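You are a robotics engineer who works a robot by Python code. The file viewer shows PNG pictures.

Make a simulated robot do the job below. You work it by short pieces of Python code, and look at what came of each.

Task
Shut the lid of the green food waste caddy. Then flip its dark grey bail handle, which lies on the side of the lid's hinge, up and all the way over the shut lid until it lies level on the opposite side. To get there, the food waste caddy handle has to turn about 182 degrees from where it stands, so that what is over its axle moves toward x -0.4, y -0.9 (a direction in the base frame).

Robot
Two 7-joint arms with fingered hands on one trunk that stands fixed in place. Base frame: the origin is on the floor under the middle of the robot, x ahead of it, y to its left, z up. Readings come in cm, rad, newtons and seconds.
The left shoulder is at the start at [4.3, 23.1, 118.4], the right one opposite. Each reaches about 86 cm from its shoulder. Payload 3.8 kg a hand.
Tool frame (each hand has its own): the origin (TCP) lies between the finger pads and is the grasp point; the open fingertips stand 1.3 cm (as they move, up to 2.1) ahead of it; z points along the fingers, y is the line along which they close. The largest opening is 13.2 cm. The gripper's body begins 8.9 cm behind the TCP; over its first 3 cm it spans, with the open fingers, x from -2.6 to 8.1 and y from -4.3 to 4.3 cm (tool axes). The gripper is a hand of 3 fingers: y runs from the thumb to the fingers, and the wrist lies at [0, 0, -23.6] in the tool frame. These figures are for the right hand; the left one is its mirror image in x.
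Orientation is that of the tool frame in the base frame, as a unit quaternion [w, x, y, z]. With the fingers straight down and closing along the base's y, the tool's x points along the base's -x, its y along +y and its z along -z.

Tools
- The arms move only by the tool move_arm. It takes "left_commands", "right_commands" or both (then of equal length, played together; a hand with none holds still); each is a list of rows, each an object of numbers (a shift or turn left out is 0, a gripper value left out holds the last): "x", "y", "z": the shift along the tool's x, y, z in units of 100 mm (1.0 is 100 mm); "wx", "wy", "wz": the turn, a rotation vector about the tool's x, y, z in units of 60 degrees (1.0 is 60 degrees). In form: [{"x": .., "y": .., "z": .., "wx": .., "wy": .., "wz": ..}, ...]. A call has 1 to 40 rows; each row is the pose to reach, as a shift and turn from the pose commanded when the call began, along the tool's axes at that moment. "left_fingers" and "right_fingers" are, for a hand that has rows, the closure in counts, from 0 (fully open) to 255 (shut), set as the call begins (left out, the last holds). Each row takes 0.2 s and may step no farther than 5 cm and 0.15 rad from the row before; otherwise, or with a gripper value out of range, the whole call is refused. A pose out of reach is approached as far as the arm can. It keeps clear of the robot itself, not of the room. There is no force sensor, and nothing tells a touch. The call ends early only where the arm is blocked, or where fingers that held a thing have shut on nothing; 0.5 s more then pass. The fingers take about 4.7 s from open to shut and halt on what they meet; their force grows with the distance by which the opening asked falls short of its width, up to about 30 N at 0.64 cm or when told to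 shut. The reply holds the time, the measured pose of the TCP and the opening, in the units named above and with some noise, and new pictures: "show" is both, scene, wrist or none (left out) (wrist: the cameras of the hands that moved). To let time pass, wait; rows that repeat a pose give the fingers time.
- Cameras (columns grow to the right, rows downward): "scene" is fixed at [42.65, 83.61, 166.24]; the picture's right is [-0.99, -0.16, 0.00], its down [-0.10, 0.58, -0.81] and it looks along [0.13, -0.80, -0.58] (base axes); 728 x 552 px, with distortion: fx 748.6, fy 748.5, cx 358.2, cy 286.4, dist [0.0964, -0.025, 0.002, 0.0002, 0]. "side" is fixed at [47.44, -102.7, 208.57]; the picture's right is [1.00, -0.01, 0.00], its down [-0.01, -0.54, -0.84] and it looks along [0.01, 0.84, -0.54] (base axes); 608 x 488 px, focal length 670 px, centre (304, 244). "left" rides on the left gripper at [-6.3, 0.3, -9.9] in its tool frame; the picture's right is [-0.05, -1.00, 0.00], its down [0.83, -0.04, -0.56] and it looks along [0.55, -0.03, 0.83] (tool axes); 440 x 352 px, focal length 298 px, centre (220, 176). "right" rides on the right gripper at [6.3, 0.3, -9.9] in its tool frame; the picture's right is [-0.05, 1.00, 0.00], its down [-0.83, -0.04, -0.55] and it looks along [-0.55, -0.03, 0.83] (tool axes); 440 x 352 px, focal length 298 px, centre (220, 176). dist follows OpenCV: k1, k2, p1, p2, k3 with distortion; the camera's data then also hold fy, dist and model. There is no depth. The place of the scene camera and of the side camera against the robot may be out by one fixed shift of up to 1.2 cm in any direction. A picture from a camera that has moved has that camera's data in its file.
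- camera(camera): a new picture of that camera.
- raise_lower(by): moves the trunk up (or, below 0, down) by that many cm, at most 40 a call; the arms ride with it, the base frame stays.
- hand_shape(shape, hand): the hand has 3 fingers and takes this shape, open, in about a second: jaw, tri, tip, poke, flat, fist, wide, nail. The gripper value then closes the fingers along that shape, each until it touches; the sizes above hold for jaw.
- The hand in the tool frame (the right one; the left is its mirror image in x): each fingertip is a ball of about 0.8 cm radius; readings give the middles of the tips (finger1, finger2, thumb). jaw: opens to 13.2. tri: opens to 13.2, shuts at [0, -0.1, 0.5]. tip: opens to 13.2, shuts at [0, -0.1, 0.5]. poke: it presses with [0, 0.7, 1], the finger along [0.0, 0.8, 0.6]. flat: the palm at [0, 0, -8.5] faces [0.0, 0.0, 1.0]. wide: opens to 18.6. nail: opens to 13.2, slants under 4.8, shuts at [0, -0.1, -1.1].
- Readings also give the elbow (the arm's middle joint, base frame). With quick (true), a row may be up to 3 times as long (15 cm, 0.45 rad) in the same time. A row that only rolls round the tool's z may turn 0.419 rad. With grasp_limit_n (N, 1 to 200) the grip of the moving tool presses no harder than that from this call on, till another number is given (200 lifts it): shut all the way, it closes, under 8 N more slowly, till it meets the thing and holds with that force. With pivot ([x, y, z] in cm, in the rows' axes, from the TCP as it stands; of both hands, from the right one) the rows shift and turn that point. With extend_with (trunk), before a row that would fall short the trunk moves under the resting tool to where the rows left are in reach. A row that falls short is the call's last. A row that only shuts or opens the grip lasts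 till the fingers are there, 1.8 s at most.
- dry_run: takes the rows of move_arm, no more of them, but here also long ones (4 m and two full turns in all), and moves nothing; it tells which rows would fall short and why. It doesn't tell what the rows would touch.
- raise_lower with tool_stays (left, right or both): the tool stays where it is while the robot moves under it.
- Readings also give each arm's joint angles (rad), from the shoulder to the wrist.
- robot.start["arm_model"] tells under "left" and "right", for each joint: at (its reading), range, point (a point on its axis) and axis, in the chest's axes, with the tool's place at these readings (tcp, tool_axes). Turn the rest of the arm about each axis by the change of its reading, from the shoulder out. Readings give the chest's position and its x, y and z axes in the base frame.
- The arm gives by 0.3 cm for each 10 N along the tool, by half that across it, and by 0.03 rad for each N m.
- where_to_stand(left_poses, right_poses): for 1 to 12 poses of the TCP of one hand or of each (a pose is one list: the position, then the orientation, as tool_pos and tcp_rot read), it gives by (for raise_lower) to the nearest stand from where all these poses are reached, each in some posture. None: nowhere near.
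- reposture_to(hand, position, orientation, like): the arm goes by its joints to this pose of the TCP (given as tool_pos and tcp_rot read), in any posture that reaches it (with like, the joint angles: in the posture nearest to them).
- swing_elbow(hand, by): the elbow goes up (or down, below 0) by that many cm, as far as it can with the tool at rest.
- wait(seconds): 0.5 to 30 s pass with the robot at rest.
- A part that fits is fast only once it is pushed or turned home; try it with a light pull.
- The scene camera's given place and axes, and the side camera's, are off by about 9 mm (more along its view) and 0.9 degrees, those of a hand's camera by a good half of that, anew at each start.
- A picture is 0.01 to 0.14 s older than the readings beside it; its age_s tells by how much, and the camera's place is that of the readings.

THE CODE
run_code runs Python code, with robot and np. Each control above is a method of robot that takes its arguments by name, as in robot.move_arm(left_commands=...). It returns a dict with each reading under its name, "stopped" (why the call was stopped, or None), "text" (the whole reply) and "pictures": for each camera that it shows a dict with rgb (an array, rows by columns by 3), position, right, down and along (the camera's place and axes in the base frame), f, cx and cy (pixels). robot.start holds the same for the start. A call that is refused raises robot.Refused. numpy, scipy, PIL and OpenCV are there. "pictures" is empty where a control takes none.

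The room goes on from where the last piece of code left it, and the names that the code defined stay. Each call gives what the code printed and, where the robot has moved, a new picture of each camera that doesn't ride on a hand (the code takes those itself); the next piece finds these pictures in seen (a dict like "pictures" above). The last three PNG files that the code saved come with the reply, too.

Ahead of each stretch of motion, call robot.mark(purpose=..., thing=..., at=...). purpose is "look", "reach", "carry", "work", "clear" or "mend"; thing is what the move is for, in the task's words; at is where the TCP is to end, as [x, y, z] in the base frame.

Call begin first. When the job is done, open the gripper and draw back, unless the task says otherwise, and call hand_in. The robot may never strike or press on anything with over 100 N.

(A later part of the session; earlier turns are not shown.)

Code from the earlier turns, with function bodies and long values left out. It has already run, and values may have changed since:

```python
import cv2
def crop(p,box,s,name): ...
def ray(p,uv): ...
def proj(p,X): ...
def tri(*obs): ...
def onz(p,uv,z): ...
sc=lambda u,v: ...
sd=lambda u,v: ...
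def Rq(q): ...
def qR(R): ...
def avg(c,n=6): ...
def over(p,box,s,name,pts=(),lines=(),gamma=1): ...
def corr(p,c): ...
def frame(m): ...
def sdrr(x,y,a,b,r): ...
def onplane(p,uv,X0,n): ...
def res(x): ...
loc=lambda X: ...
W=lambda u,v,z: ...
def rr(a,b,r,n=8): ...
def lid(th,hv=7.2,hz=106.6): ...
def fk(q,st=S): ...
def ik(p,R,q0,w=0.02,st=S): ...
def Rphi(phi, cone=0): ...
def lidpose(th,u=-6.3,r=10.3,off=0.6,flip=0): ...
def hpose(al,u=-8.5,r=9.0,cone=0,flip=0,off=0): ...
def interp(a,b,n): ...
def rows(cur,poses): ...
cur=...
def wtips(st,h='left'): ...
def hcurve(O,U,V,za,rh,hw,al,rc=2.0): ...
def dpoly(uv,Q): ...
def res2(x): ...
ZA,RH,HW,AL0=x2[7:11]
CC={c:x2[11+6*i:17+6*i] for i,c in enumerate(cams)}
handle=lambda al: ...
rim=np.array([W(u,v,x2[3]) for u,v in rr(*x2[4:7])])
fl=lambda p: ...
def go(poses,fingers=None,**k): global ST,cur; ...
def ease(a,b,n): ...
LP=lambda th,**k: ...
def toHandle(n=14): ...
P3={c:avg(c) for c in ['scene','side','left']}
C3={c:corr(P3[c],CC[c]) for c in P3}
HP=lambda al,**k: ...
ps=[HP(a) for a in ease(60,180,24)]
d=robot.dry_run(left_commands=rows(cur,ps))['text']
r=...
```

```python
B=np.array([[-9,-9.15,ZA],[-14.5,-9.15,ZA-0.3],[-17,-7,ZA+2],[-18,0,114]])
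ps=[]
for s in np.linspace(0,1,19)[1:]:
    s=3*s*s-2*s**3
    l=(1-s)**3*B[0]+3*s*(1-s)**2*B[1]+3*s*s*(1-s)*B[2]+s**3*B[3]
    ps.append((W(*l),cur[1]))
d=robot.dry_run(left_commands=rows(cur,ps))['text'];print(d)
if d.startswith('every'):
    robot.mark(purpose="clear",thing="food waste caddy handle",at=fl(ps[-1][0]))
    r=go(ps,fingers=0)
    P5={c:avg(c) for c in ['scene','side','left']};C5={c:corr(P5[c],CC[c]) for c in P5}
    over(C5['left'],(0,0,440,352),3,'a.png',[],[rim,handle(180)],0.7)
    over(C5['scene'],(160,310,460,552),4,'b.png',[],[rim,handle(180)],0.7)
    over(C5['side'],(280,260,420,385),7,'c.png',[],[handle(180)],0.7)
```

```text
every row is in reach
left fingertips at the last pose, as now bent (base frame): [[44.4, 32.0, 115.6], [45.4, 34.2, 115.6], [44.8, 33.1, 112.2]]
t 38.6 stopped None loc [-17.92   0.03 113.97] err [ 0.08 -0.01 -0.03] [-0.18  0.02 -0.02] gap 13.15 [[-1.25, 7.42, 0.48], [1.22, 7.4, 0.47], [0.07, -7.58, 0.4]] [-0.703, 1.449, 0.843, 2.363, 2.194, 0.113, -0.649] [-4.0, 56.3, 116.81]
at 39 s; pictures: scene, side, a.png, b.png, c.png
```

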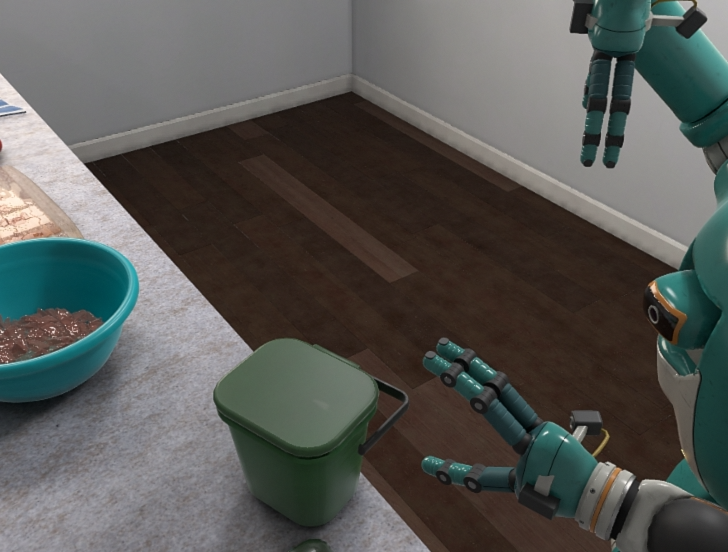

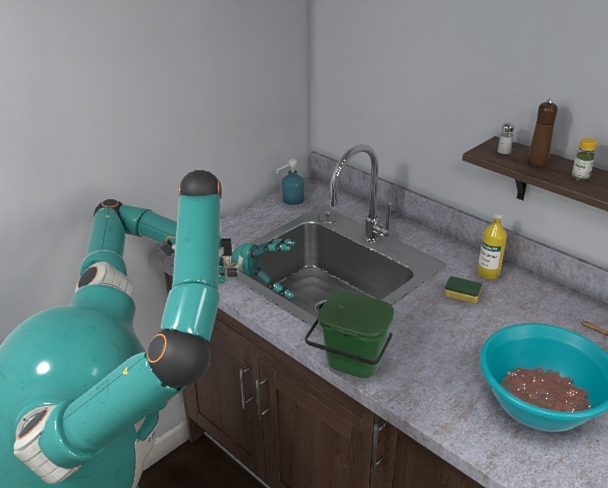

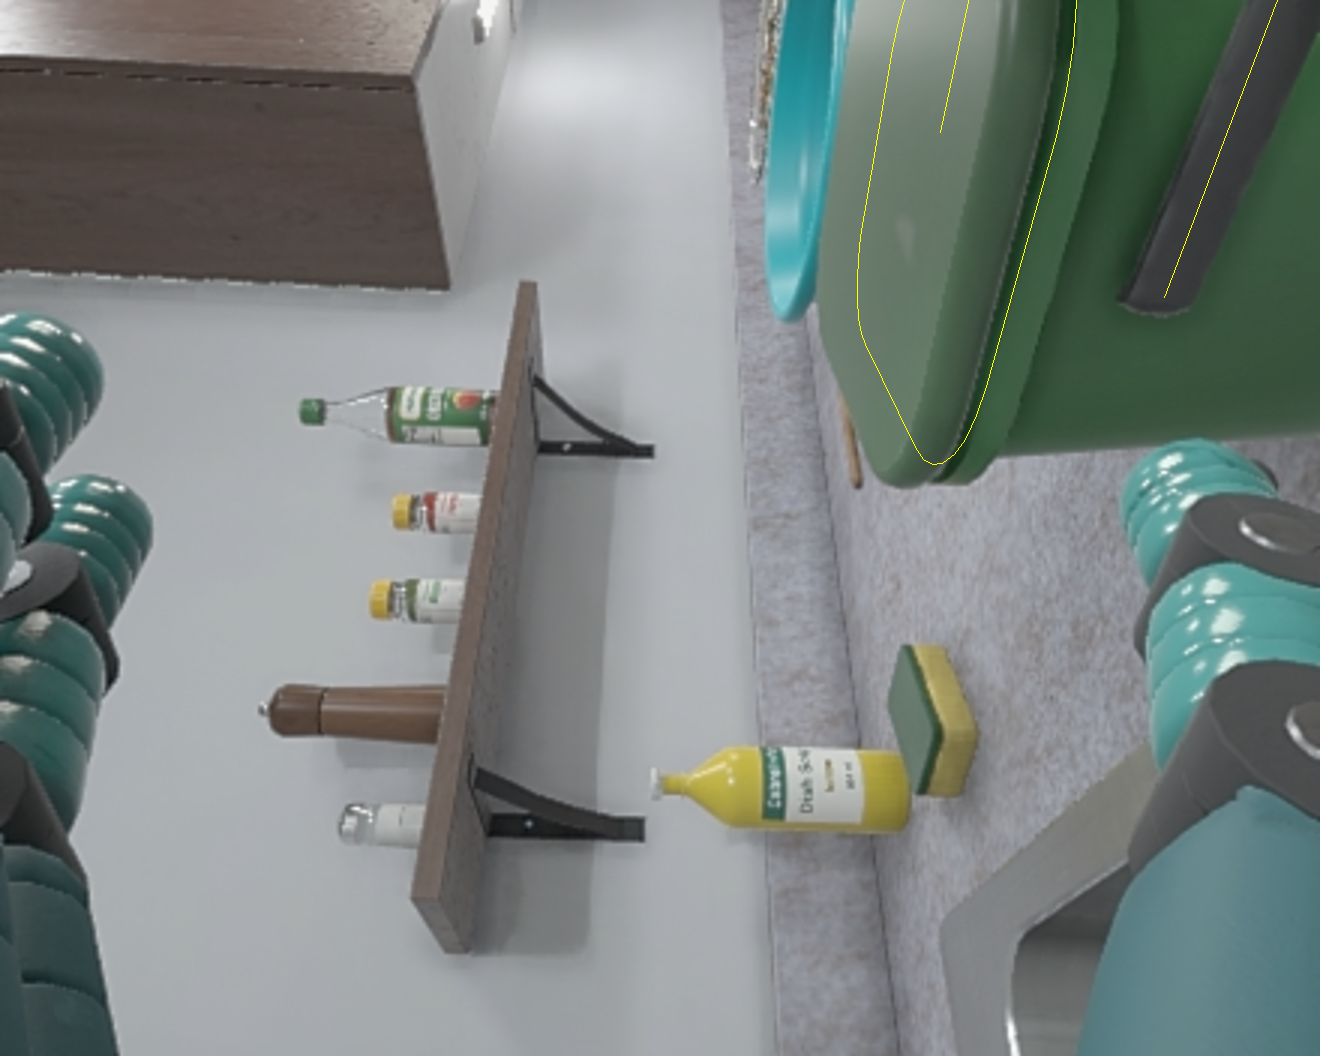

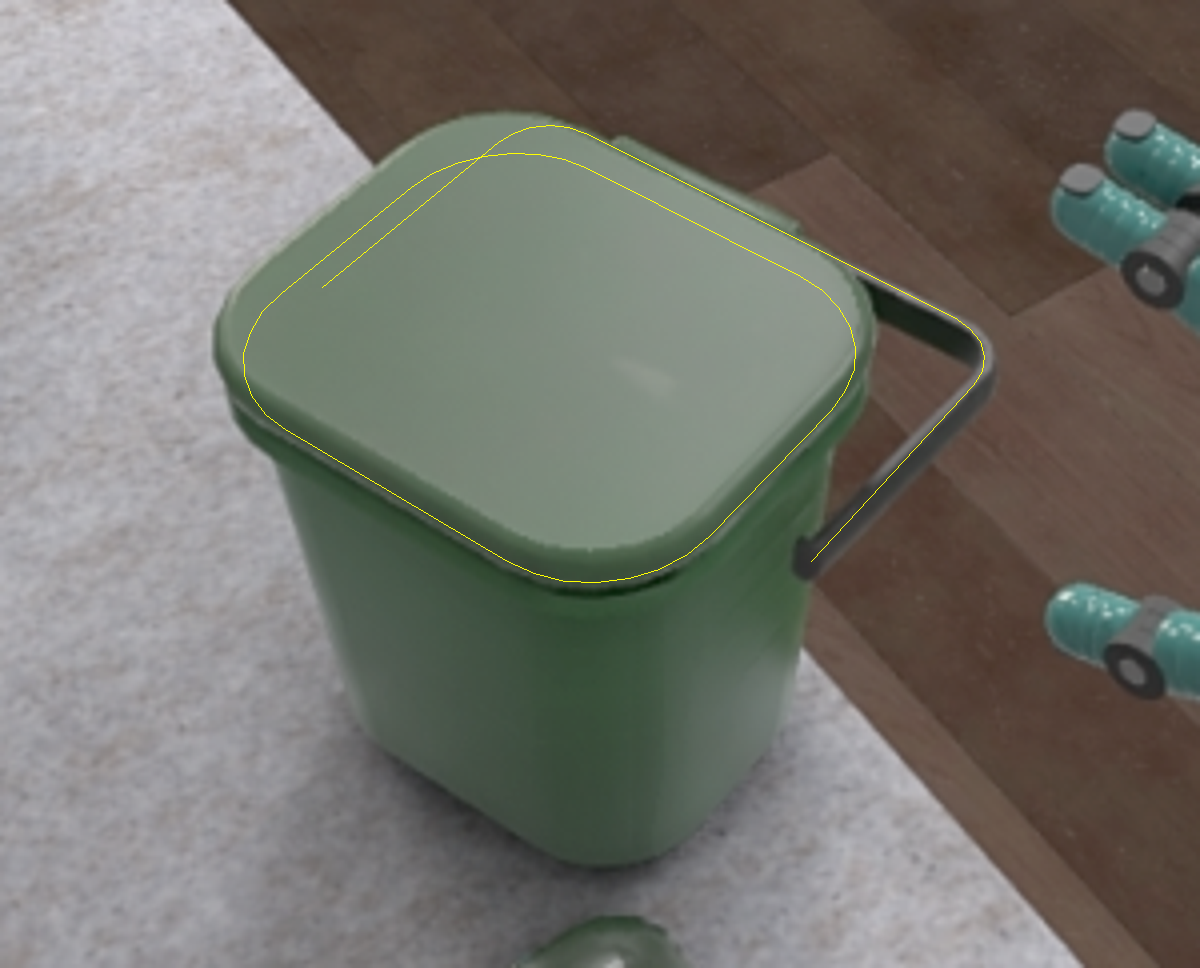

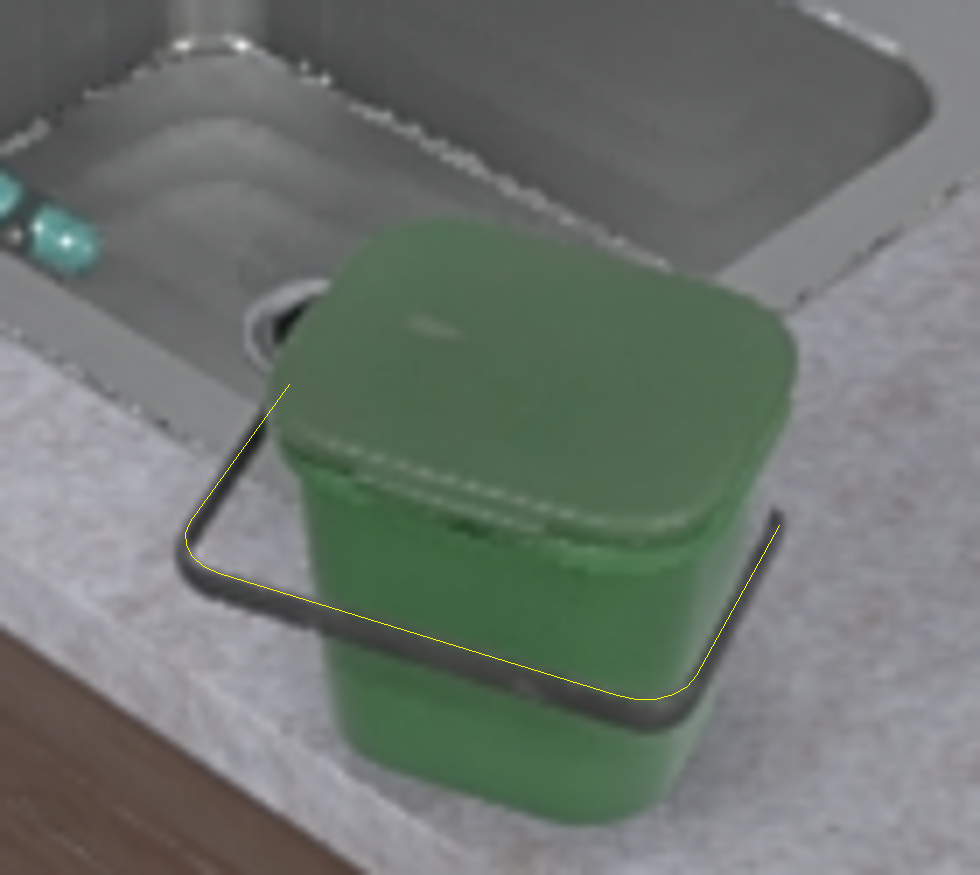

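```python
import time;time.sleep(2)
p6=avg('scene')
print('max change',np.abs(cv2.GaussianBlur(p6['rgb'].astype(float)-P5['scene']['rgb'],(5,5),0))[330:530,200:415].max())
X,e=tri((C5['scene'],(160+978/4,310+345/4)),(C5['side'],(280+192/7,260+570/7)))
l=loc(X);print(l,e,'angle',np.degrees(np.arctan2(l[2]-ZA,l[1]))%360)
```

```text
max change 1.01171875
[ -8.22 -10.03 102.7 ] [0.05, 0.05] angle 182.16901138349425
at 39 s; pictures: none, as the robot has not moved
```

Request:
hand_in()

```text
Handed in.
```

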